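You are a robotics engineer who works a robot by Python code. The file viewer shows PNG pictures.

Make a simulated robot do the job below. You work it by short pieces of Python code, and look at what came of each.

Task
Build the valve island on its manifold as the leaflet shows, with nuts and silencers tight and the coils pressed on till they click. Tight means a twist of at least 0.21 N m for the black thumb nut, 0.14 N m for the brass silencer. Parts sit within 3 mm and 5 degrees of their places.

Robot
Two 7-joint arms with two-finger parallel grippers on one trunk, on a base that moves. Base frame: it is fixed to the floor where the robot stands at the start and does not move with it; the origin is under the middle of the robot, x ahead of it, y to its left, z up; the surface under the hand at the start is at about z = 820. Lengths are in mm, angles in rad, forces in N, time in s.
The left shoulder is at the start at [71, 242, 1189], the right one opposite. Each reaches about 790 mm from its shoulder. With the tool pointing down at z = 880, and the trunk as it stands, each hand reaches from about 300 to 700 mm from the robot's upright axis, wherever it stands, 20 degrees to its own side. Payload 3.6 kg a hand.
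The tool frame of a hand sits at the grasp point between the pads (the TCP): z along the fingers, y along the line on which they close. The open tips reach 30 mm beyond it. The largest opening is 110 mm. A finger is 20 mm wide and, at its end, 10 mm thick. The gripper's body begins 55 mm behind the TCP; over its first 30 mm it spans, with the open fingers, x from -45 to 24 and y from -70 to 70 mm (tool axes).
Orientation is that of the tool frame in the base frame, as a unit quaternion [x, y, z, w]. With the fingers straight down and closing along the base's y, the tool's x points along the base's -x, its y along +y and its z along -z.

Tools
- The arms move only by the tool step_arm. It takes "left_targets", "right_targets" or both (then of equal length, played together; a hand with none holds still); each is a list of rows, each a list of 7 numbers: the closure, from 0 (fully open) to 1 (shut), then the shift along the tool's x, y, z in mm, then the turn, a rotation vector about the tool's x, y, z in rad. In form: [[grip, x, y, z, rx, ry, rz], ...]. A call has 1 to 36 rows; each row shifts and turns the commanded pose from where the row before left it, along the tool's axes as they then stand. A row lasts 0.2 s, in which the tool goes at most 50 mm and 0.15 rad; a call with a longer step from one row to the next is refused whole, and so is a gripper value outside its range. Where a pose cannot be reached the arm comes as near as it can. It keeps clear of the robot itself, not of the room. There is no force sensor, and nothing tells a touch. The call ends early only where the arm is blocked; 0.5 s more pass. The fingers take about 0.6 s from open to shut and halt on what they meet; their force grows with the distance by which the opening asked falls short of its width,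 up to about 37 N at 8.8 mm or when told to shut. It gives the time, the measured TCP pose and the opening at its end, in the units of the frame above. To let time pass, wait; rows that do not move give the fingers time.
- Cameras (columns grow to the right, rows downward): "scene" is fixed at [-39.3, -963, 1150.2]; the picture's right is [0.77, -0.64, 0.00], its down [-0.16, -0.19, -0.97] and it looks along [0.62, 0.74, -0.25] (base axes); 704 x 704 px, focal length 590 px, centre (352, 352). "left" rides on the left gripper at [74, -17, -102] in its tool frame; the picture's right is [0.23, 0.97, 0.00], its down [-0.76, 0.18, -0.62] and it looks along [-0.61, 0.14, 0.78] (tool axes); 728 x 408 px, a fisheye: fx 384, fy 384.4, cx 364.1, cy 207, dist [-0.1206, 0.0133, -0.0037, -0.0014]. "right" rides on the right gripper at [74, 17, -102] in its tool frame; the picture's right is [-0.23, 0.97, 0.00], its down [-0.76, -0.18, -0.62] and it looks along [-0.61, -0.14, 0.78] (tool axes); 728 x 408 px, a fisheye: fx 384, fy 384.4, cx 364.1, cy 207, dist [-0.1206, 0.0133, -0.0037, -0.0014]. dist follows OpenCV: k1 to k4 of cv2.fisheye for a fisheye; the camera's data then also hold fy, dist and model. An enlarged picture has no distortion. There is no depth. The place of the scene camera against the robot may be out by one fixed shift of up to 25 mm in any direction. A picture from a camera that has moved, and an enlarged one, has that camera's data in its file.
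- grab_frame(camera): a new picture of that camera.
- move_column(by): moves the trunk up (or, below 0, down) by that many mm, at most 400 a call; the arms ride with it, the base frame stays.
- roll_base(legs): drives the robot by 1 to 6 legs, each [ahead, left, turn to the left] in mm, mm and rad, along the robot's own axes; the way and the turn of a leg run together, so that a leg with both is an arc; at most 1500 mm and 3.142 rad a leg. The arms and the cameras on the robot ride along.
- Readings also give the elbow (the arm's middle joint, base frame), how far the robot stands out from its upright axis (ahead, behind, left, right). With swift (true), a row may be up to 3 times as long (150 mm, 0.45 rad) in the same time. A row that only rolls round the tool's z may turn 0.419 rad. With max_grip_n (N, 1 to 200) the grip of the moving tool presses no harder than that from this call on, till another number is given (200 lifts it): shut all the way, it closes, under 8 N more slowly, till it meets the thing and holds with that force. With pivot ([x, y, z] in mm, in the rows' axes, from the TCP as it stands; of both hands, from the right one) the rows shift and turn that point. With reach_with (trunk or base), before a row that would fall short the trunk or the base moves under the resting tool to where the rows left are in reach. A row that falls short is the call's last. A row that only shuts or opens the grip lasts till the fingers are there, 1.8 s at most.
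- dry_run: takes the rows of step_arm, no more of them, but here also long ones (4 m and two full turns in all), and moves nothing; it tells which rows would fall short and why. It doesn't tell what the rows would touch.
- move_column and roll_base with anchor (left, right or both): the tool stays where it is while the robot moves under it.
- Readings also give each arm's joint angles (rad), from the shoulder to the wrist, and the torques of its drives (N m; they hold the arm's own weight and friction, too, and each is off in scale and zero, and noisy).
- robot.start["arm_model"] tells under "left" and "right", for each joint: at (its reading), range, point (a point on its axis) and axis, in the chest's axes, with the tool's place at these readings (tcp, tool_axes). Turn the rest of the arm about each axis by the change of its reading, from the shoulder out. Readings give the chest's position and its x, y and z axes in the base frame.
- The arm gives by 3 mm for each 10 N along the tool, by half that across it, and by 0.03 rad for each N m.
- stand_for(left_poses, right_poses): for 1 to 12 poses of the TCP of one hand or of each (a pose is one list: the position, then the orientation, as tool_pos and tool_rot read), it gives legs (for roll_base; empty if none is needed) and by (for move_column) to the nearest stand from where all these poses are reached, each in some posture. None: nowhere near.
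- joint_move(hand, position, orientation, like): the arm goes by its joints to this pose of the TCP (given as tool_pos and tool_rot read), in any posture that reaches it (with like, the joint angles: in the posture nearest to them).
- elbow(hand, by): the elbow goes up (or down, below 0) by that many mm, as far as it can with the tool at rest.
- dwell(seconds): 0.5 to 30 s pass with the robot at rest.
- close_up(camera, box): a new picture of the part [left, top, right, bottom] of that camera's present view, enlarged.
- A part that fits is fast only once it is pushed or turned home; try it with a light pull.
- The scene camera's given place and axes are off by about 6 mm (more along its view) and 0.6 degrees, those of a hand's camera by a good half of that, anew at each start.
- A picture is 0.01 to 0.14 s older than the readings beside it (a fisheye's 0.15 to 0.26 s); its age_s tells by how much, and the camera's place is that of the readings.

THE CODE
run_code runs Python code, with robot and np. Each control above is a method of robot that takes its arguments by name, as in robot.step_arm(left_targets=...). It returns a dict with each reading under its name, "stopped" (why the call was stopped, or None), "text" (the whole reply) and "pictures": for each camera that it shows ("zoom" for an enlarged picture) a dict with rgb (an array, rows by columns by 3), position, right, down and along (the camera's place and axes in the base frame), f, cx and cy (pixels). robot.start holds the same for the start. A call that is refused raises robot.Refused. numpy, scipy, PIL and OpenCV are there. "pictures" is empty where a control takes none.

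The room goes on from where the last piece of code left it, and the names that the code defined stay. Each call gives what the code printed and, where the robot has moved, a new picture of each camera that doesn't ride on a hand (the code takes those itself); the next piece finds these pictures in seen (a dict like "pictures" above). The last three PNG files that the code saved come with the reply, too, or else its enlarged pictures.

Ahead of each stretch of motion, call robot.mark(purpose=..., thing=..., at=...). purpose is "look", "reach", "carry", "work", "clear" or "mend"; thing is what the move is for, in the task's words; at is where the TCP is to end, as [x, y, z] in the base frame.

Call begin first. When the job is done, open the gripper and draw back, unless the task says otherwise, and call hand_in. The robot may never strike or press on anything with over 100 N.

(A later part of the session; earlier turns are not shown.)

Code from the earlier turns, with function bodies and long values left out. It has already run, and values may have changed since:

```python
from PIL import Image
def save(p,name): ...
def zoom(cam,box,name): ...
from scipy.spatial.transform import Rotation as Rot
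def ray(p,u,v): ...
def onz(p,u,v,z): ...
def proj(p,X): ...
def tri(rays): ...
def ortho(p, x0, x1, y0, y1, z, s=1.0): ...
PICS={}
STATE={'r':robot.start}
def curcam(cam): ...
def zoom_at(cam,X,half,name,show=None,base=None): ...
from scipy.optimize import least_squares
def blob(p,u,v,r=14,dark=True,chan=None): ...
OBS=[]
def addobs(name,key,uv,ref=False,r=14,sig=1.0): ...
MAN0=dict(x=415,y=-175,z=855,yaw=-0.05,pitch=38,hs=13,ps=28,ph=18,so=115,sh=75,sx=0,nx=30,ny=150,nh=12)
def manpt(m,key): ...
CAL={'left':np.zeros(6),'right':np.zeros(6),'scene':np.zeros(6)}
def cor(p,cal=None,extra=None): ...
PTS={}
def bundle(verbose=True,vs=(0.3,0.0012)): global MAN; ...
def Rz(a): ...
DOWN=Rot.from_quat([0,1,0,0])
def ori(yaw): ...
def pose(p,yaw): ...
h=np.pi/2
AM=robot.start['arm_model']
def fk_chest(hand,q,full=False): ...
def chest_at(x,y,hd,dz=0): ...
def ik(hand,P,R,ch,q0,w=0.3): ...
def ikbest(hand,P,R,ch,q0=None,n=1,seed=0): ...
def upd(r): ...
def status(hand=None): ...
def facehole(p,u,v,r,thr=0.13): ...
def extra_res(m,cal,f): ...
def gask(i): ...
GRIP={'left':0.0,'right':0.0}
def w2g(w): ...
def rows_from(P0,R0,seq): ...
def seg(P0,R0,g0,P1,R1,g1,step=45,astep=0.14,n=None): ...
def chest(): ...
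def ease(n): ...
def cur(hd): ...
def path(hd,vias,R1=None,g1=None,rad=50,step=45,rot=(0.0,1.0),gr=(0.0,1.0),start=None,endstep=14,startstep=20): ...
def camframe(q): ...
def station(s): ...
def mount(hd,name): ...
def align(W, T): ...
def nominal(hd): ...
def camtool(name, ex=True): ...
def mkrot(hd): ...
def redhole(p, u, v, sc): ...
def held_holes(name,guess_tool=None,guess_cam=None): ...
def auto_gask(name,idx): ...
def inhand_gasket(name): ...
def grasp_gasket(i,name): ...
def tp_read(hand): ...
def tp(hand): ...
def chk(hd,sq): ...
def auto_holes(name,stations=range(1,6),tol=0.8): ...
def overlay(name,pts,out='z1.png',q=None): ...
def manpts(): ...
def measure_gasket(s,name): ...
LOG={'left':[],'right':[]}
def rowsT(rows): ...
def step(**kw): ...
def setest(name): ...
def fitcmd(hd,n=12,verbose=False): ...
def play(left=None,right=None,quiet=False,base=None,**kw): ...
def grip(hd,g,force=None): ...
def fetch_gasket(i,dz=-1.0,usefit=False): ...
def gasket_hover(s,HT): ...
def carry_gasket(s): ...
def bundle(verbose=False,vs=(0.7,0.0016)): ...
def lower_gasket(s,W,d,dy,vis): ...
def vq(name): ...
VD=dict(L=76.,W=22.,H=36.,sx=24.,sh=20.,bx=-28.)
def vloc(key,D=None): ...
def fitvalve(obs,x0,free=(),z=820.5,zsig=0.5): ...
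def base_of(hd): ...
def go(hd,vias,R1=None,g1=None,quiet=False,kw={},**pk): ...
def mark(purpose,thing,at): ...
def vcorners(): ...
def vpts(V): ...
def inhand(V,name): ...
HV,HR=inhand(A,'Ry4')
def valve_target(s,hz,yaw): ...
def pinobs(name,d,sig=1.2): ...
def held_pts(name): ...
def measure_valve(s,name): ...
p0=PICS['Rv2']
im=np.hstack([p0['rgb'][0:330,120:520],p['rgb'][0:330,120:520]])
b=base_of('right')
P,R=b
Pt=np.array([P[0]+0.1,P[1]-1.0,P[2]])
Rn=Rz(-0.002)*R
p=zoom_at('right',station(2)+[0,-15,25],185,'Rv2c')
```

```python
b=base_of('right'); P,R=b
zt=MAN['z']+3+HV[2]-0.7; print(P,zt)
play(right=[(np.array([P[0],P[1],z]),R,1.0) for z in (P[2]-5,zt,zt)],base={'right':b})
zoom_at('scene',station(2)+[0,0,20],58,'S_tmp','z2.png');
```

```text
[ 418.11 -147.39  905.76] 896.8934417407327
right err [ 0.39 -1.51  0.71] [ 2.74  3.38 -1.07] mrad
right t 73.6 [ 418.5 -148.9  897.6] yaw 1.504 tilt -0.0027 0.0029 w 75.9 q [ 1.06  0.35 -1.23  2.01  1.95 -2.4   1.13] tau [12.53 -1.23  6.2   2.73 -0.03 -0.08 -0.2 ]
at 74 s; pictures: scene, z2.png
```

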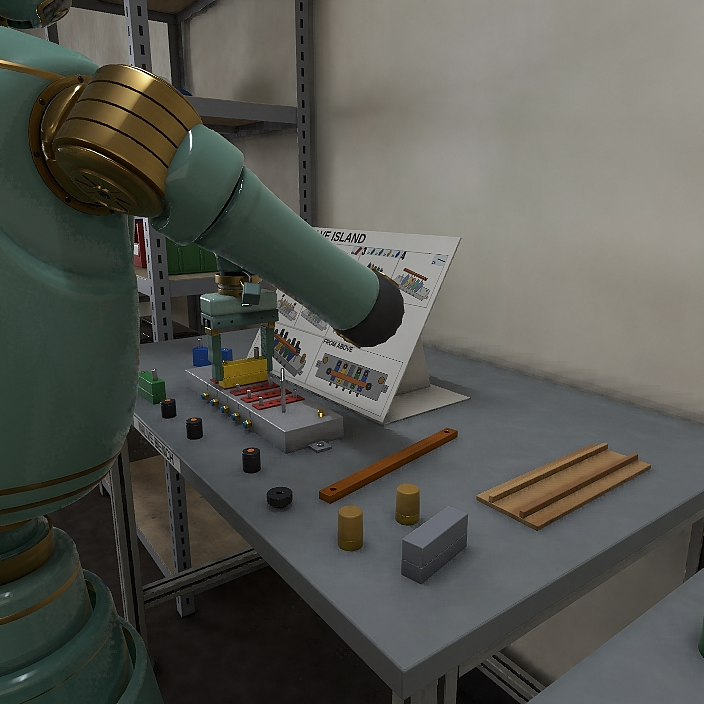

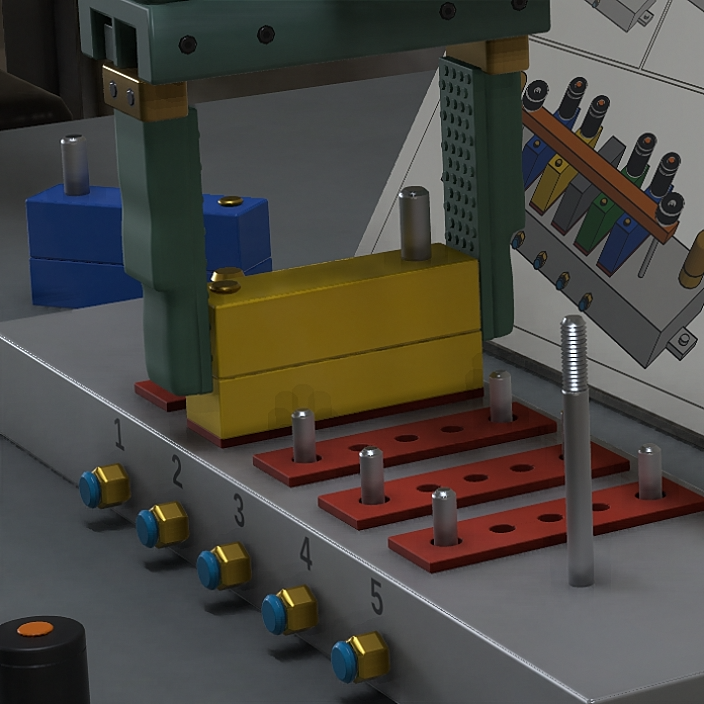

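```python
LOG['right'][-1]['free']=False
def go(hd,vias,R1=None,g1=None,quiet=False,kw={},settle=True,**pk):
    b=base_of(hd)
    sq=path(hd,vias,R1,g1,start=(b[0],b[1],GRIP[hd]),**pk)
    assert len(sq)<=36,len(sq)
    t=robot.dry_run(**{hd+'_targets':rows_from(*b,sq)})['text']
    if 'every row' not in t: raise RuntimeError(t)
    r=play(**{hd:sq},base={hd:b},quiet=quiet,**kw)
    if not quiet: print('elbow',r[hd+'_elbow'],'rows',len(sq))
    return r
P,R=base_of('right')
mark('clear','yellow valve',[P[0],P[1],965]); grip('right',w2g(92)); LOG['right'][-1]['free']=True
GREY=fitvalve([('S_grey',(-1,1,1),(117,354)),('S_grey',(-1,-1,1),(241,408)),('S_grey',(1,-1,1),(517,197)),('S_grey',(1,1,1),(400,151)),('S_grey',(-1,1,0),(110,568)),('S_grey',(-1,-1,0),(234,629)),('S_grey',(1,-1,0),(507,402))],[340,-640,0.1],(),z=820.8)
Y=GREY[0]
mark('reach','grey valve',[Y[0],Y[1],863])
go('right',[[P[0],P[1],975],[405,-400,975],[Y[0],Y[1],940],[Y[0],Y[1],863]],ori(GREY[1]+h),w2g(94),rad=[35,120,35],rot=(0.15,0.8),endstep=8)
p=zoom_at('right',Y+[0,0,25],150,'Rgr'); setest('Rgr'); overlay('Rgr',vpts(GREY)[:8])
zoom_at('scene',station(2)+[0,0,20],58,'S_tmp','z2.png');
```

```text
right t 74.2 [ 419.1 -148.6  895.9] yaw 1.504 tilt 0.0001 0.0028 w 91.8 q [ 1.06  0.35 -1.23  2.    1.95 -2.4   1.13] tau [11.79 -1.06  6.71  3.78  0.    0.01 -0.13]
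pose [ 337.44 -637.74] yaw 0.1640 z 820.39 {} res [-1.08 -1.53  0.02  1.36  1.72 -0.08 -0.9  -0.31  0.62  0.7  -0.65  1.4   0.36 -2.32 -1.22]
Traceback (most recent call last):
  File "code58", line 17, in <module>
    go('right',[[P[0],P[1],975],[405,-400,975],[Y[0],Y[1],940],[Y[0],Y[1],863]],ori(GREY[1]+h),w2g(94),rad=[35,120,35],rot=(0.15,0.8),endstep=8)
    ~~^^^^^^^^^^^^^^^^^^^^^^^^^^^^^^^^^^^^^^^^^^^^^^^^^^^^^^^^^^^^^^^^^^^^^^^^^^^^^^^^^^^^^^^^^^^^^^^^^^^^^^^^^^^^^^^^^^^^^^^^^^^^^^^^^^^^^^^^^^
  File "code58", line 8, in go
    if 'every row' not in t: raise RuntimeError(t)
                             ^^^^^^^^^^^^^^^^^^^^^
RuntimeError: right hand would fall short: row 7, 8, 9, 10, 11, 12, 13 (row 7: joint 4 at its end (1 is at the shoulder); short by 23.0 mm and 0.017 rad; another posture of the arm reaches the last pose; with reach_with the robot looks for a place from which the rows are in reach)
at 74 s; pictures: scene
```

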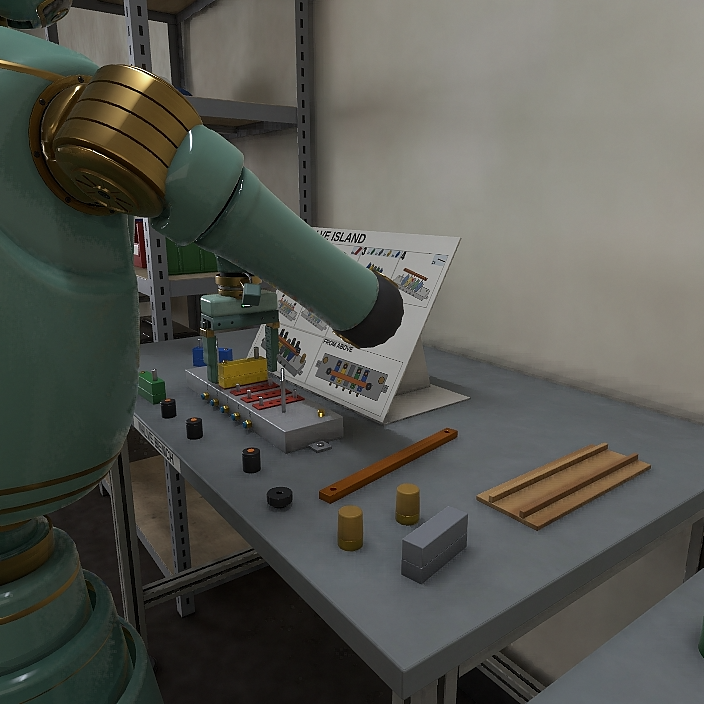

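```python
P,R=base_of('right')
go('right',[[P[0],P[1],972],[455,-330,972],[440,-560,950],[Y[0],Y[1],915],[Y[0],Y[1],863]],ori(GREY[1]+h),w2g(94),rad=[35,100,100,25],rot=(0.15,0.8),endstep=8)
p=zoom_at('right',Y+[0,0,25],150,'Rgr'); setest('Rgr'); overlay('Rgr',vpts(GREY)[:8])
zoom_at('scene',station(2)+[0,0,20],58,'S_tmp','z2.png');
```

```text
right err [-1.14 -2.56  0.6 ] [-0.   -0.   -2.63] mrad
right t 77.9 [ 336.3 -640.3  863.6] yaw 1.732 tilt 0.0000 0.0000 w 92.8 q [ 0.63  2.06 -1.49  2.25  1.49 -0.68 -0.95] tau [ 0.01 11.32  4.51  0.71 -0.02 -0.09 -0.13]
elbow [195.1, -704.7, 1299.9] rows 16
at 78 s; pictures: scene, z1.png, z2.png
```

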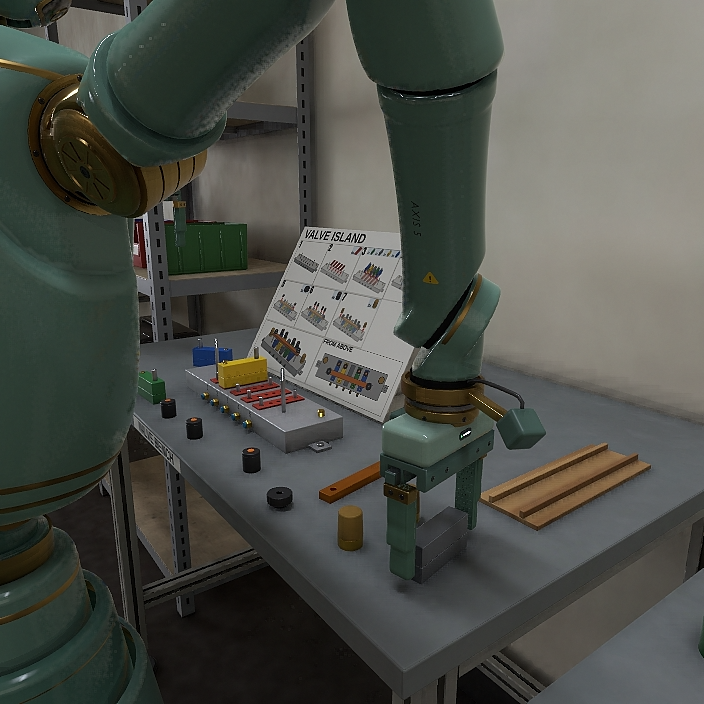

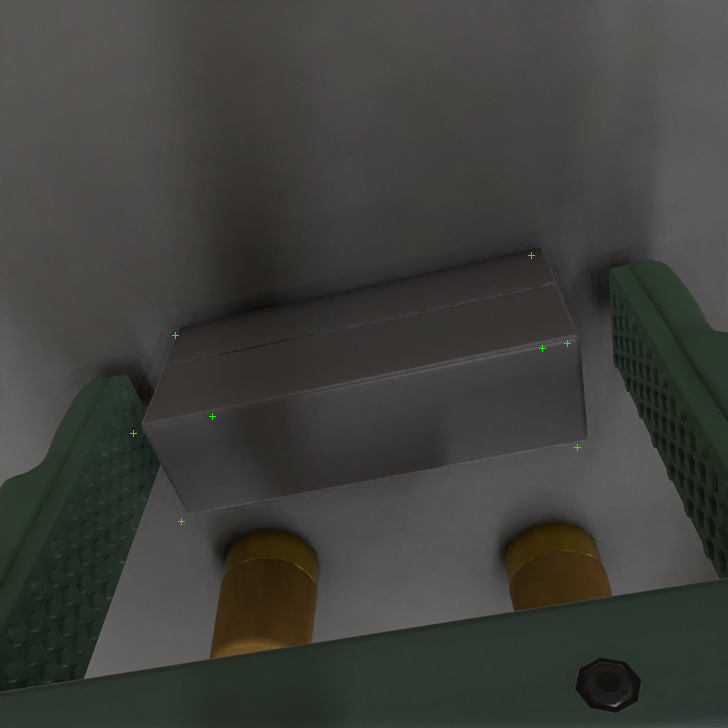

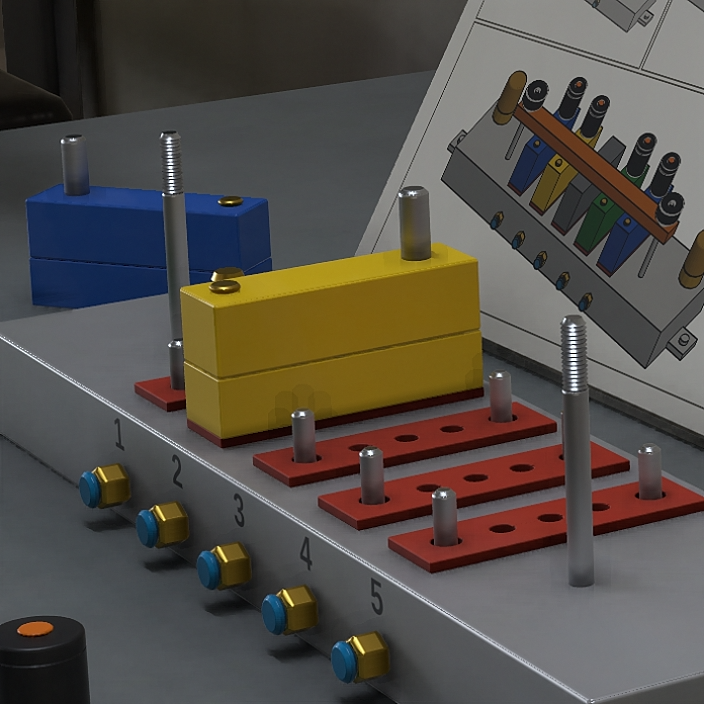

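```python
grip('right',1.0,25)
p=zoom_at('right',Y+[0,0,25],130,'Rgr2'); setest('Rgr2')
def bright(name,out,g=0.6):
    im=(255*(np.asarray(PICS[name]['rgb'])/255.)**g).astype(np.uint8); Image.fromarray(im).save(out)
im=np.clip((np.asarray(p['rgb']).astype(float)-25)*3,0,255).astype(np.uint8); Image.fromarray(im).save('z1.png')
```

```text
right t 79.2 [ 336.6 -640.1  863.6] yaw 1.732 tilt 0.0000 0.0000 w 75.9 q [ 0.63  2.06 -1.49  2.26  1.49 -0.68 -0.95] tau [ 0.23 10.42  4.4   0.09  0.12 -0.12 -0.12]
at 79 s; pictures: scene, z1.png
```

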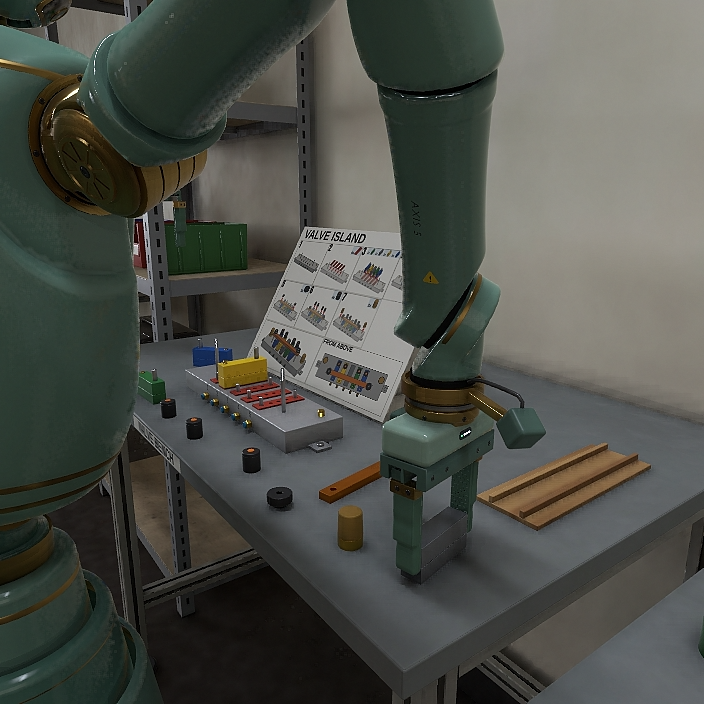

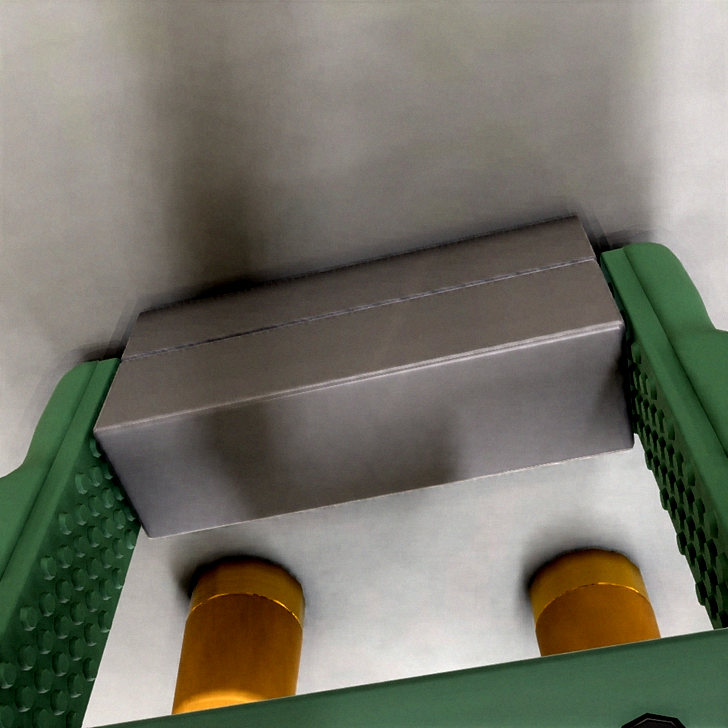

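```python
VD.update(W=21.4,H=35.65,L=75.8,sx=25.3,sh=19.1,bx=-29.9)
A=fitvalve([('Rgr2',(-1,-1,1),(625,321)),('Rgr2',(1,-1,1),(93,433)),('Rgr2',(1,1,1),(149,538)),('Rgr2',(-1,1,1),(634,447)),('Rgr2',(-1,-1,0),(577,214)),('Rgr2',(1,-1,0),(141,312))],[337,-638,0.16],(),zsig=10)
HV,HR=inhand(A,'Rgr2'); print(HV,HR.apply([1,0,0]))
Ph,Rh=valve_target(3,MAN['ph']+3.5,h); P,R=base_of('right')
mark('carry','grey valve',valve_target(3,3,h)[0])
go('right',[[P[0],P[1],925],[450,-560,960],[462,-370,980],[Ph[0],Ph[1],980],Ph],Rh,rad=[25,100,80,35],rot=(0.1,0.8),endstep=5)
p=zoom_at('right',station(3)+[0,-15,25],185,'Rv3'); overlay('Rv3',manpts()+held_pts('Rv3')[:8])
zoom_at('scene',station(3)+[0,0,20],58,'S_tmp'); overlay('S_tmp',manpts()+held_pts('Rv3')[:8],'z2.png')
```

```text
pose [ 335.47 -638.78] yaw 0.1648 z 820.17 {} res [-0.35 -0.43 -0.36 -1.76  0.33  0.81  0.78  0.07 -0.29  0.73 -0.08  0.93 -0.05]
[-0.88 -0.36 43.2 ] [-0. -1. -0.]
right err [ 0.39 -1.55  0.5 ] [-2.83  0.09  3.38] mrad
right t 83.0 [ 415.9 -187.2  915.5] yaw 1.511 tilt 0.0028 -0.0001 w 75.9 q [ 1.1   0.48 -1.22  2.14  2.04 -2.4   1.15] tau [12.24  0.27  6.96  3.55 -0.01  0.11 -0.11]
elbow [440.4, -468.9, 1030.7] rows 16
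at 83 s; pictures: scene, z1.png, z2.png
```

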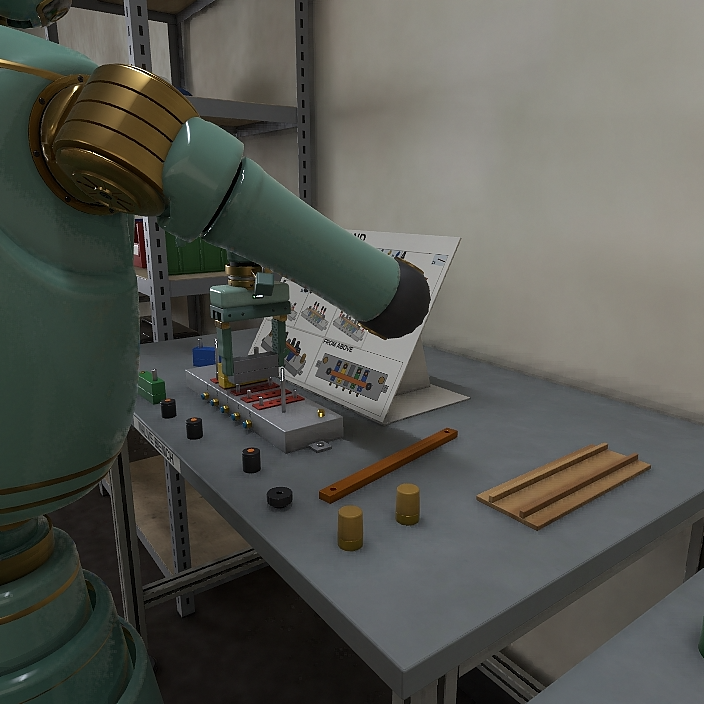

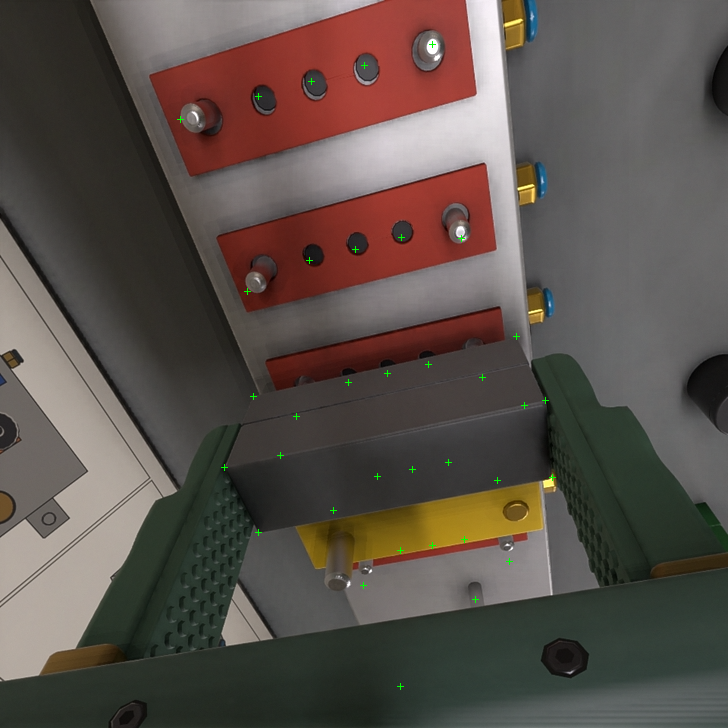

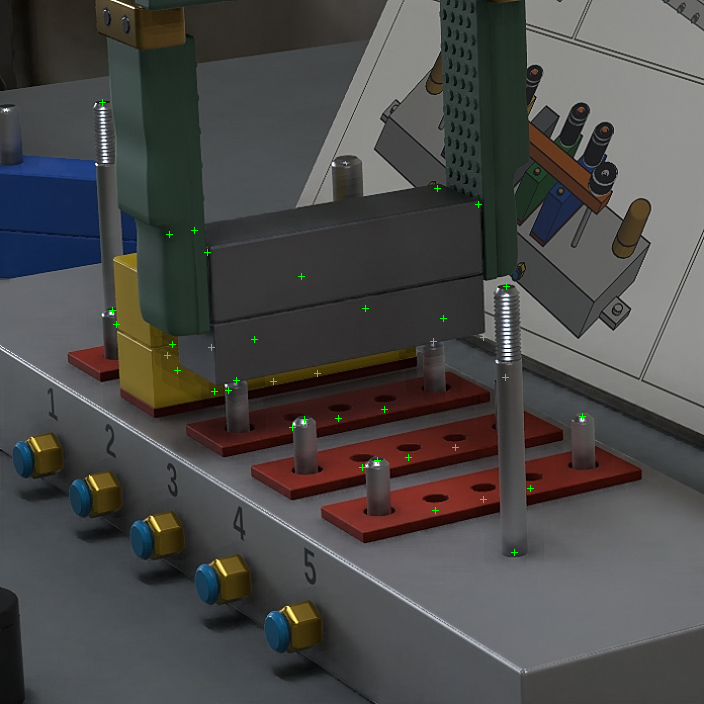

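```python
def dwell(t=0.5):
    r=upd(robot.dwell(seconds=t))
    for hd in LOG:
        if LOG[hd] and LOG[hd][-1]['free']:
            LOG[hd][-1]['t']=r['time']
    return r
p=zoom_at('right',station(3)+[0,-15,25],185,'Rv3'); print(p['age_s'],blob(p,432,46,r=10,dark=False),camtool('Rv3')[0])
dwell(); status('right')
p=zoom_at('right',station(3)+[0,-15,25],185,'Rv3'); print(p['age_s'],blob(p,432,46,r=10,dark=False),camtool('Rv3')[0]); overlay('Rv3',manpts()+held_pts('Rv3')[:8])
```

```text
0.188 [432.67  46.64] [ 414.81 -185.11  913.49]
right t 83.5 [ 417.1 -187.1  914.3] yaw 1.511 tilt 0.0028 -0.0001 w 75.9 q [ 1.1   0.48 -1.22  2.14  2.03 -2.4   1.15] tau [12.   -0.55  7.34  3.14  0.01  0.08 -0.14]
0.199 [427.29  46.24] [ 415.58 -186.96  913.73]
at 84 s; pictures: scene, z1.png
```

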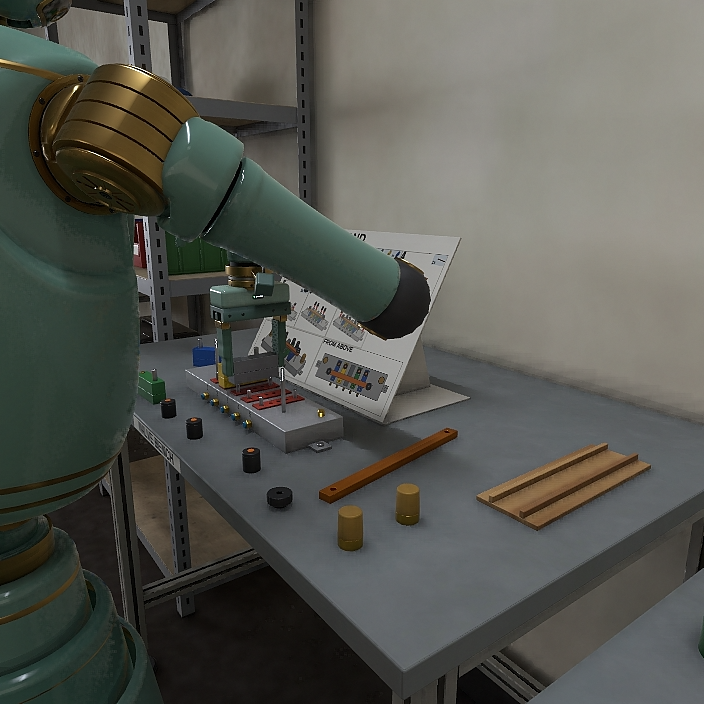

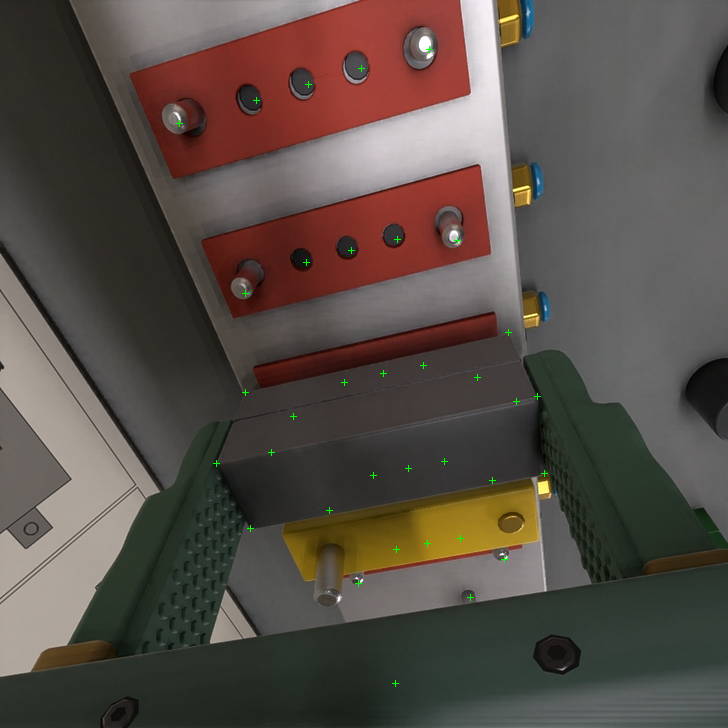

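```python
LOOSE={'R2_rack','R3_rack','R5','R6','Rg2','Rs2','Rs2_1','Rs2_2','Rg3','Rs3','Rg4','Rs4','Rg5','Rs5','Rv2'}
def bundle(verbose=False,vs=(0.7,0.0016)):
    global MAN
    mk=list(MAN0); views=sorted({PICS[o[0]].get('view',o[0]) for o in OBS if PICS[o[0]]['cam']!='scene'})
    fk=sorted({o[1] for o in OBS if o[1][0]=='f'})
    x0=np.r_[[MAN[k] for k in mk],CAL['left'],CAL['right'],CAL['scene'],np.array([EX.get(v,np.zeros(6)) for v in views]).ravel(),np.array([PTS[k] for k in fk]).ravel()]
    n=len(mk); byname={}
    for o in OBS: byname.setdefault(o[0],[]).append(o)
    def unpack(x):
        m=dict(zip(mk,x[:n])); cal={'left':x[n:n+6],'right':x[n+6:n+12],'scene':x[n+12:n+18]}
        ex={v:x[n+18+6*i:n+24+6*i] for i,v in enumerate(views)}
        return m,cal,ex,dict(zip(fk,x[n+18+6*len(views):].reshape(-1,3)))
    SV=np.array([[1.0,1.0,2.0,.002,.002,.002] if v in LOOSE else [vs[0]]*3+[vs[1]]*3 for v in views])
    cache={}
    def res(x,detail=False):
        m,cal,ex,f=unpack(x); out=[];det={}
        for name,os_ in byname.items():
            p=PICS[name]; e_=ex.get(p.get('view',name)); key=(name,cal[p['cam']].tobytes(),None if e_ is None else e_.tobytes())
            if key not in cache: cache[key]=cor(p,cal[p['cam']],e_)
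            X=np.array([f[o[1]] if o[1][0]=='f' else manpt(m,o[1]) for o in os_])
            e=proj(cache[key],X)-np.array([o[2] for o in os_]); det[name]=e
            out.append((e/np.array([o[3] for o in os_])[:,None]).ravel())
        for c in ('left','right'): out.append(cal[c]/np.array([2.5]*3+[0.005]*3))
        out.append(cal['scene']/np.array([15]*3+[0.008]*3))
        out.append((np.array([ex[v] for v in views])/SV).ravel())
        out.append(np.array([(m[k]-MAN0[k])/50 for k in mk])); out.append(extra_res(m,cal,f))
        return det if detail else np.concatenate(out)
    s=least_squares(res,x0,loss='soft_l1',f_scale=2,x_scale='jac',ftol=1e-5,max_nfev=25)
    m,cal,ex,f=unpack(s.x); MAN=m; CAL.update(cal); PTS.update(f); globals()['EX']=ex
    if verbose:
        sd=np.sqrt(np.diag(np.linalg.pinv(s.jac.T@s.jac)))
        print({k:(round(float(m[k]),4 if k=='yaw' else 2),round(float(sd[i]),4 if k=='yaw' else 2)) for i,k in enumerate(mk)})
        for i,c in enumerate(['left','right','scene']): print(c,cal[c][:3],cal[c][3:]*1000,'sd',sd[n+6*i:n+6*i+3],sd[n+6*i+3:n+6*i+6]*1000)
# in-hand poses are kept in the camera's frame, so that a new calibration does not shift them
def keep_inhand(V,name):
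    o,A=camframe(vq(name)); HELD[PICS[name]['cam']]=(A.T@(V[0]-o),Rot.from_matrix(A.T)*Rz(V[1]))
HELD={}
keep_inhand(A,'Rgr2')
def held_pose(name):
    o,Am=camframe(vq(name)); c,Rc=HELD[PICS[name]['cam']]; return o+Am@c,Rot.from_matrix(Am)*Rc
def held_tool(name):
    X,Rw=held_pose(name); P,R=camtool(name); return R.inv().apply(X-P),R.inv()*Rw
def held_pts(name):
    X,Rw=held_pose(name); return [X+Rw.apply(vloc(k)) for k in vcorners()]
def measure_valve(s,name,v=False):
    global HV,HR
    bundle(v); setest(name); X,Rw=held_pose(name); HV,HR=held_tool(name); d=station(s)-X
    ax=Rw.apply([1,0,0]); dy=(MAN['yaw']-np.arctan2(ax[1],ax[0])+h)%np.pi-h
    E=camtool(name)[0]-base_of(PICS[name]['cam'])[0]
    print('shift',d,'yaw',round(dy,4),'tilt',Rw.apply([0,0,1])[:2]*1000,'EX',EX[name][:3],'E',E,'HV',HV); overlay(name,manpts()+held_pts(name)); return d,dy,E
pinobs('Rv3',{(4,-1):(453.5,236),(5,-1):(425,44),(4,1):(240.5,289),(5,1):(174.5,119),(1,-1):(502.5,554),(1,1):(357,579)})
d,dy,E=measure_valve(3,'Rv3',True)
```

```text
{'x': (416.11, 0.56), 'y': (-184.83, 0.49), 'z': (852.71, 1.91), 'yaw': (-0.0626, 0.0019), 'pitch': (38.0, 0.03), 'hs': (13.0, 0.02), 'ps': (27.99, 0.06), 'ph': (15.52, 0.13), 'so': (112.07, 0.21), 'sh': (63.92, 0.24), 'sx': (-12.09, 0.15), 'nx': (30.0, 50.0), 'ny': (150.0, 50.0), 'nh': (12.0, 50.0)}
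left [-0.08  0.26 -1.95] [1.01 1.9  2.91] sd [1.27 1.66 1.76] [3.15 2.73 2.25]
right [ 1.71 -2.11  0.15] [3.74 0.43 5.3 ] sd [0.58 1.26 1.5 ] [1.55 1.52 1.82]
scene [ 6.19  2.51 15.15] [-0.63 -4.88 -1.89] sd [1.39 2.06 0.89] [1.08 1.97 1.11]
shift [  0.63   0.32 -18.79] yaw -0.0033 tilt [-2.48 -0.71] EX [-0.52  0.7   0.73] E [-0.33 -0.37 -0.43] HV [-1.05 -0.43 43.07]
at 84 s; pictures: z1.png
```

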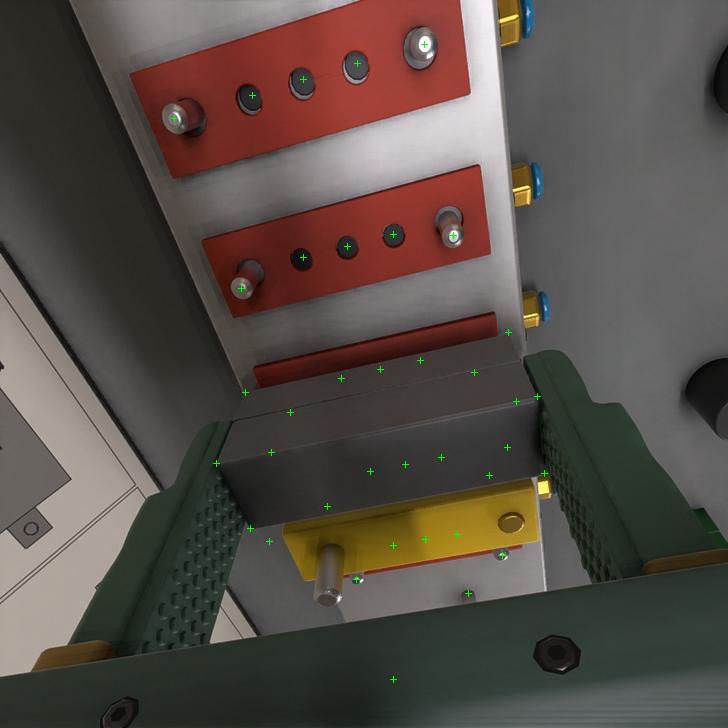

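```python
def seat_valve(hd,d,dy,E):
    b=base_of(hd); P,R=b; dd=d+E*0.5; Rn=Rz(dy/2)*R
    dz=d[2]+E[2]+3-0.7
    play(**{hd:[(P+[dd[0],dd[1],dz*t],Rn,1.0) for t in (0.12,0.35,0.7,1.0,1.0)]},base={hd:b})
    LOG[hd][-1]['free']=False
seat_valve('right',d,dy,E)
zoom_at('scene',station(3)+[0,0,20],58,'S_tmp','z2.png');
zoom_at('right',station(3)+[0,-15,25],185,'tmp','z1.png');
```

```text
right err [ 0.24 -1.8   0.52] [-2.58 -0.12  4.77] mrad
right t 84.7 [ 416.1 -187.4  898.6] yaw 1.511 tilt 0.0028 -0.0001 w 75.9 q [ 1.05  0.47 -1.21  2.12  1.97 -2.39  1.11] tau [11.64 -0.76  6.09  2.99 -0.1   0.06 -0.05]
at 85 s; pictures: scene, z2.png, z1.png
```

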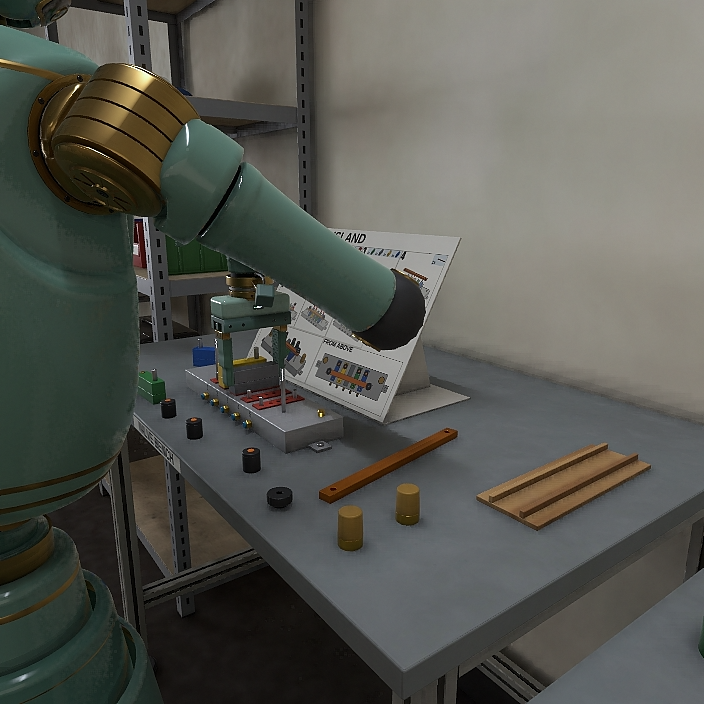

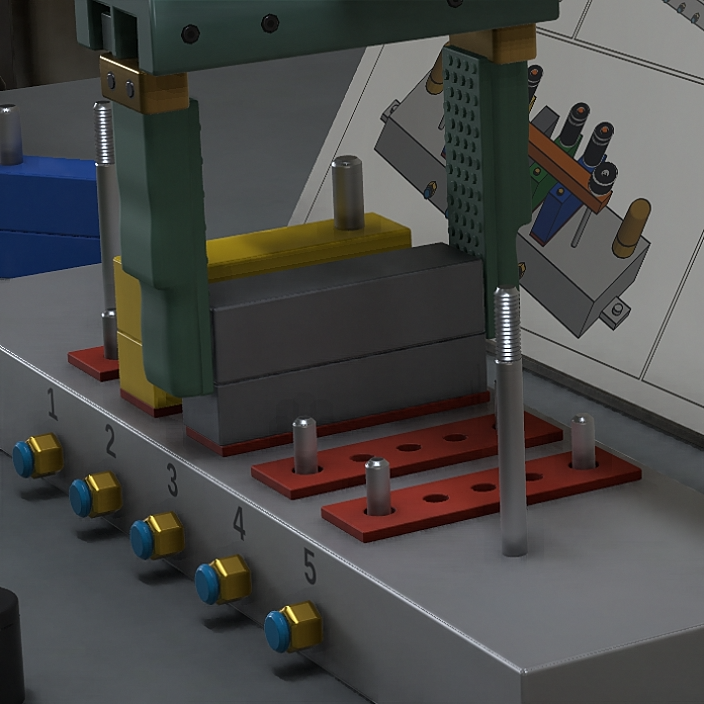

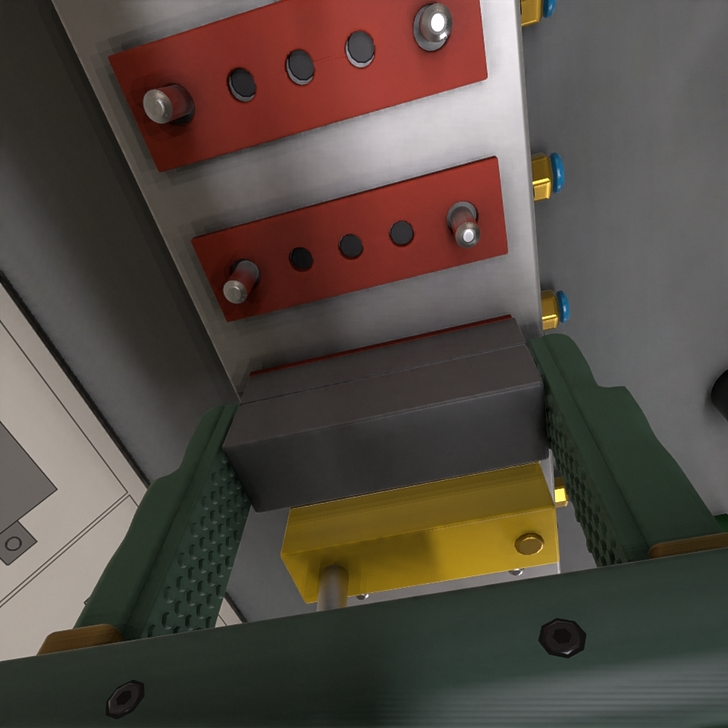

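```python
p=zoom('left',[0,0,728,408],'z1.png'); PICS['L3_wide']=dict(p,cam='left',view='L3')
p=zoom('left',[150,0,330,90],'z2.png'); PICS['L3']=dict(p,cam='left',view='L3'); print(p['f'])
zoom_at('scene',[400,30,840],62,'S_blue','z3.png');
```

```text
1018.4
at 85 s; pictures: z1.png, z2.png, z3.png
```

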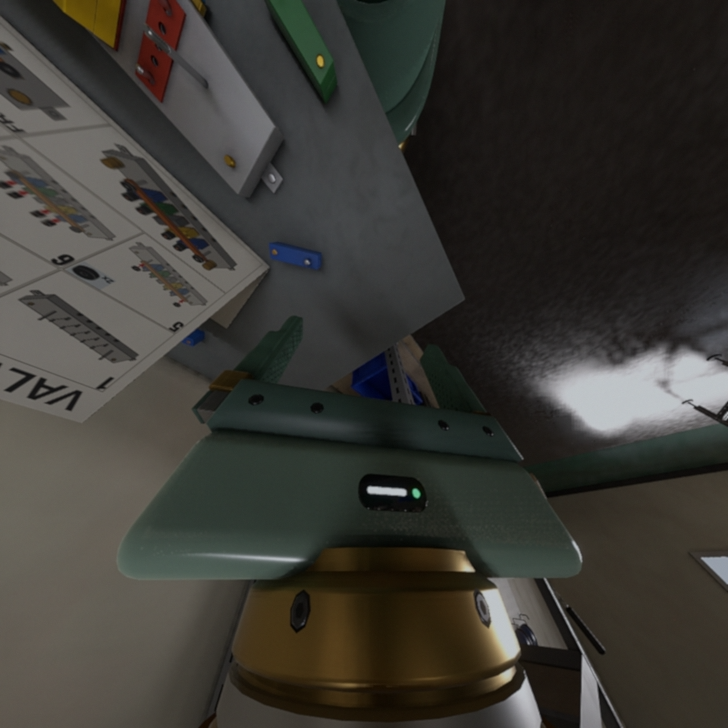

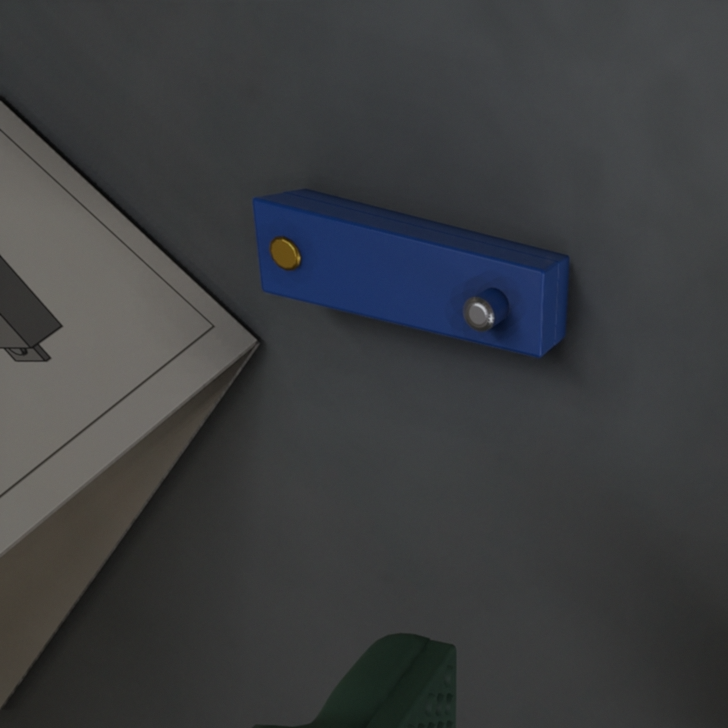

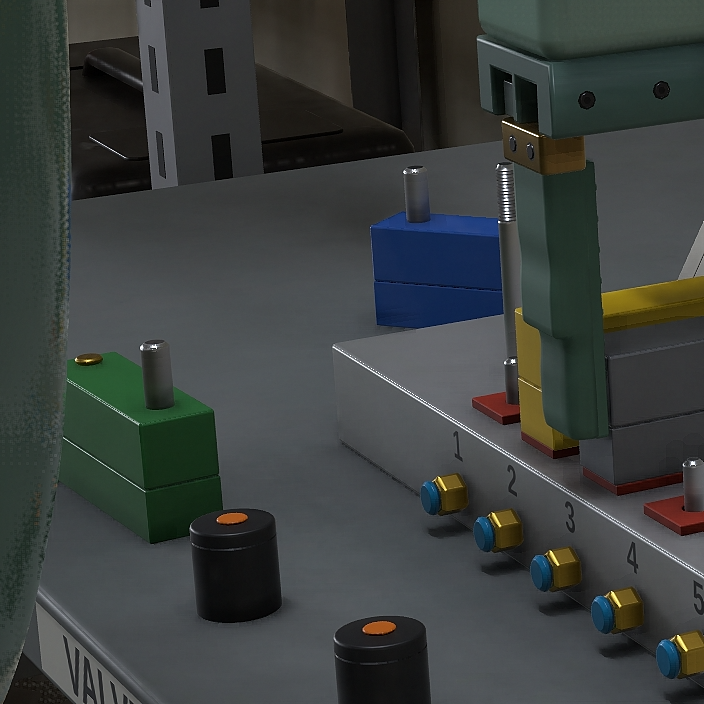

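```python
BLUE=fitvalve([('L3',(-1,1,1),(251,197)),('L3',(1,1,1),(545,272)),('L3',(1,-1,1),(541,358)),('L3',(-1,-1,1),(262,291)),('L3',(1,1,0),(569,257)),('L3','stem',(480,314)),('L3','btn',(285,254)),('S_blue','stem',(416,169)),('S_blue',(1,1,1),(371,226))],[485,95,2.1],(),z=820.5,zsig=1)
GREEN=fitvalve([('S_blue','stem',(154,343)),('S_blue','btn',(88,358)),('S_blue',(1,-1,1),(141,422)),('S_blue',(1,1,1),(215,410)),('S_blue',(1,-1,0),(151,543)),('R0_man','stem',(645,134)),('R0_man',(1,1,1),(571,173)),('R0_man',(1,-1,1),(584,107)),('L3_wide','btn',(320,61))],[305,-20,-1.6],(),z=820.5,zsig=1)
def dry(hd,legs):
    P,R=base_of(hd); rows=[];st=(P,R,0);seq=[]
    for Pn,yaw in legs:
        y0=(st[1]*DOWN.inv()).as_euler('ZYX')[0] if not seq else ylast
        n=max(1,int(np.ceil(abs(yaw-y0)/1.5)))
        for t in np.arange(1,n+1)/n: seq.append((st[0]+(np.array(Pn)-st[0])*t,ori(y0+(yaw-y0)*t),0))
        st=seq[-1]; ylast=yaw
    return robot.dry_run(**{hd+'_targets':rows_from(P,R,seq)})['text']
def up(P,z): return np.array([P[0],P[1],z])
P,R=base_of('right'); G=GREEN[0]; gyaw=GREEN[1]+h; ym=MAN['yaw']+h
print('R green',dry('right',[(up(P,975),ym),(up(G,950),gyaw),(up(G,863),gyaw),(up(G,975),gyaw),(up(station(4),980),ym),(up(station(4),898),ym)]))
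Bq=BLUE[0]; by=BLUE[1]+h
print('R blue',dry('right',[(up(P,975),ym),(up(Bq,950),by),(up(Bq,863),by),(up(Bq,975),by),(up(station(1),980),ym),(up(station(1),898),ym)]))
print(STATE['r']['left_joint angles'])
for yw in (by,by-np.pi):
    for o in ikbest('left',up(Bq,863),ori(yw).as_matrix(),chest(),STATE['r']['left_joint angles'],n=8)[:5]: print(round(yw,2),round(o[0],2),o[1],round(o[2],1),round(o[3],2),o[4])
for yw in (ym,ym-np.pi):
    for o in ikbest('left',up(station(1),898),ori(yw).as_matrix(),chest(),STATE['r']['left_joint angles'],n=8)[:5]: print('st1',round(yw,2),round(o[0],2),o[1],round(o[2],1),round(o[3],2),o[4])
```

```text
pose [477.37  80.79] yaw 2.1779 z 820.37 {} res [ 0.28  0.62 -0.35 -0.44 -0.17  0.14 -1.04 -0.13  0.61 -0.04 -1.42  1.27  0.22 -0.34 -1.32 -0.19 -1.22  1.27 -0.2 ]
pose [310.74 -24.56] yaw -1.5726 z 820.89 {} res [ 0.04 -1.38 -0.52 -0.04 -1.16  1.54 -1.43 -1.05 -0.39  0.51  1.78  0.51 -3.27  0.92 -0.36  1.77  0.83  1.04  0.58]
R green every row is in reach
R blue right hand would fall short: row 4 (row 4: joint 2 at its end (1 is at the shoulder); short by 40.0 mm and 0.0 rad; another posture of the arm reaches the last pose; with reach_with the robot looks for a place from which the rows are in reach)
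[2.297, 0.923, -2.061, 1.88, -1.798, 1.766, -2.498]
3.75 0.32 [ 1.32  0.59 -1.46  1.65  1.8  -1.8  -1.18] 0.0 0.86 [ 257.19  265.66 1086.06]
3.75 0.39 [ 1.14  0.56 -1.21  1.65  1.76 -2.01 -1.14] 0.1 0.85 [ 245.2   253.53 1046.26]
3.75 0.66 [ 1.6   0.57 -1.85  1.65 -2.13  1.47  1.04] 0.0 0.72 [ 277.27  266.42 1149.41]
3.75 0.66 [ 1.6   0.57 -1.85  1.65 -2.13  1.47  1.04] 0.0 0.72 [ 277.28  266.41 1149.43]
3.75 2.48 [ 0.74  0.24 -0.55  1.65  2.49  2.74 -0.22] 0.0 0.12 [219.65 161.72 948.88]
0.61 0.5 [ 1.22  0.58 -1.32  1.65  1.78 -1.91  1.98] 0.1 0.86 [ 250.7   260.28 1064.61]
0.61 0.89 [ 1.64  0.56 -1.9   1.65 -2.08  1.43 -2.08] 0.0 0.66 [ 280.4   264.57 1158.73]
0.61 0.89 [ 1.64  0.56 -1.9   1.65 -2.08  1.43 -2.08] 0.0 0.66 [ 280.4   264.56 1158.74]
0.61 0.89 [ 1.64  0.56 -1.9   1.65 -2.08  1.43 -2.08] 0.0 0.66 [ 280.39  264.57 1158.71]
0.61 3.82 [ 0.6  -0.39  0.12  1.65  0.81 -2.83  1.46] 0.1 0.01 [228.33 -16.43 942.33]
st1 1.51 0.8 [ 1.71  0.16 -1.89  1.8  -2.09  1.5  -0.67] 0.0 0.56 [ 345.88  155.73 1178.15]
st1 1.51 0.8 [ 1.71  0.16 -1.89  1.8  -2.09  1.5  -0.67] 0.0 0.56 [ 345.88  155.73 1178.14]
st1 1.51 0.8 [ 1.71  0.16 -1.89  1.8  -2.09  1.5  -0.67] 0.0 0.56 [ 345.88  155.74 1178.13]
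st1 1.51 3.45 [ 0.92  0.07 -1.06  1.8   2.7   2.79 -1.81] 0.0 0.07 [271.25 111.86 975.51]
st1 1.51 4.4 [ 2.16 -0.14 -2.38  1.8   2.2  -0.8   3.  ] 0.1 0.0 [ 341.22   68.22 1302.53]
st1 -1.63 0.54 [ 1.47  0.2  -1.64  1.8   1.89 -1.83  0.3 ] 0.0 0.6 [ 332.46  165.38 1112.69]
st1 -1.63 0.54 [ 1.47  0.2  -1.64  1.8   1.89 -1.83  0.3 ] 0.0 0.6 [ 332.45  165.38 1112.67]
st1 -1.63 1.37 [ 1.6   0.18 -1.78  1.8  -2.23  1.64  2.4 ] 0.0 0.59 [ 340.92  162.44 1148.71]
st1 -1.63 1.37 [ 1.6   0.18 -1.78  1.8  -2.23  1.64  2.4 ] 0.0 0.59 [ 340.93  162.43 1148.73]
st1 -1.63 657.76 [ 0.32 -0.4  -0.53  1.86  0.99 -2.86 -0.17] 36.2 0.0 [156.16 -56.65 916.83]
at 85 s; pictures: scene
```

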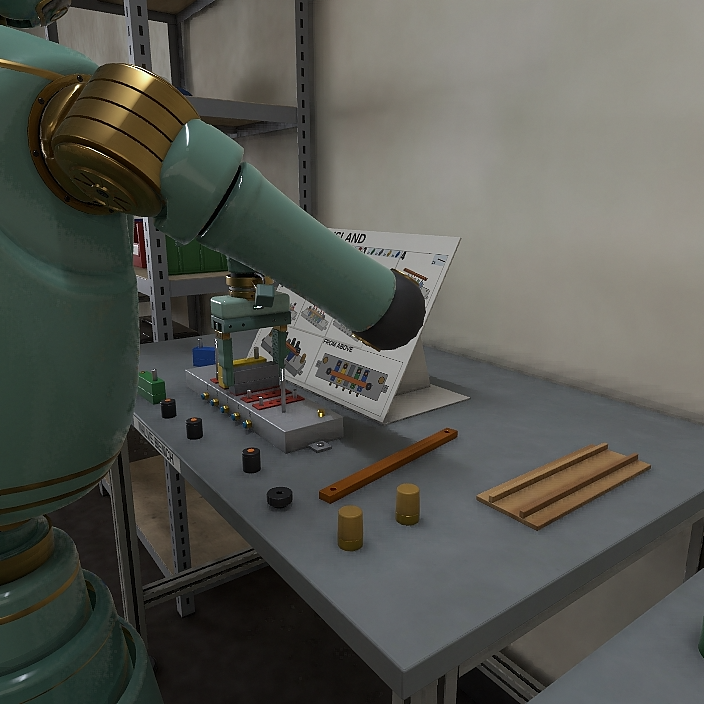

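```python
FAR={'blue2':[797,-10,866],'coil4':[785,-135,866],'nut2':[863,-70,853]}
for hd in ('left','right'):
    for yw in (0,h,-h,np.pi):
        r=robot.stand_for(**{hd+'_poses':[pose(P,yw) for P in FAR.values()]}); print(hd,round(yw,2),r['text'].replace('\n',' '))
for hd in ('left','right'):
    pts=np.array(AM[hd]['point']); print(hd,[round(float(np.linalg.norm(pts[i+1]-pts[i]))) for i in range(6)],np.linalg.norm(pts[3]-pts[1]),np.linalg.norm(pts[5]-pts[3]),np.array(AM[hd]['tool_axes'])@(pts[5]-AM[hd]['tcp']),np.array(AM[hd]['tool_axes'])@(pts[6]-AM[hd]['tcp']))
q=np.array(STATE['r']['right_joint angles']); ch=chest(); P,R,pts=fk_chest('right',q,True); W=ch[0]+pts@ch[1].T; print(W,STATE['r']['right_elbow'])
S=dict(curcam('scene'),cam='scene'); PICS['tmp']=S; overlay('tmp',W)
```

```text
left 0 legs: [[75.0, -75.0, 0.0], [0.0, 0.0, -1.047]] by: 0.0
left 1.57 legs: [[75.0, -75.0, 0.0], [0.0, 0.0, -1.047]] by: 0.0
left -1.57 legs: [[75.0, -75.0, 0.0], [0.0, 0.0, -1.047]] by: 0.0
left 3.14 legs: [[75.0, -75.0, 0.0], [0.0, 0.0, -1.047]] by: 0.0
right 0 legs: [[150.0, 150.0, 0.0], [0.0, 0.0, 0.524]] by: 0.0
right 1.57 legs: [[150.0, 150.0, 0.0], [0.0, 0.0, 0.524]] by: 0.0
right -1.57 legs: [[150.0, 150.0, 0.0], [0.0, 0.0, 0.524]] by: 0.0
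right 3.14 legs: [[150.0, 150.0, 0.0], [0.0, 0.0, 0.524]] by: 0.0
left [68, 94, 220, 97, 196, 55] 313.3355709139963 289.43417213591067 [  -0.02   -0.03 -189.98] [  -0.08   -0.02 -135.  ]
right [68, 94, 220, 97, 196, 55] 313.457525033297 289.50537128005067 [  -0.01    0.02 -190.07] [  -0.      0.01 -135.  ]
[[ 155.88 -346.33 1189.27]
 [ 173.33 -412.05 1189.26]
 [ 247.61 -436.55 1137.71]
 [ 430.1  -465.89 1017.72]
 [ 441.89 -370.99 1031.48]
 [ 414.76 -185.83 1089.38]
 [ 414.74 -186.04 1034.31]] [432.1, -465.1, 1015.4]
at 85 s; pictures: scene, z1.png
```

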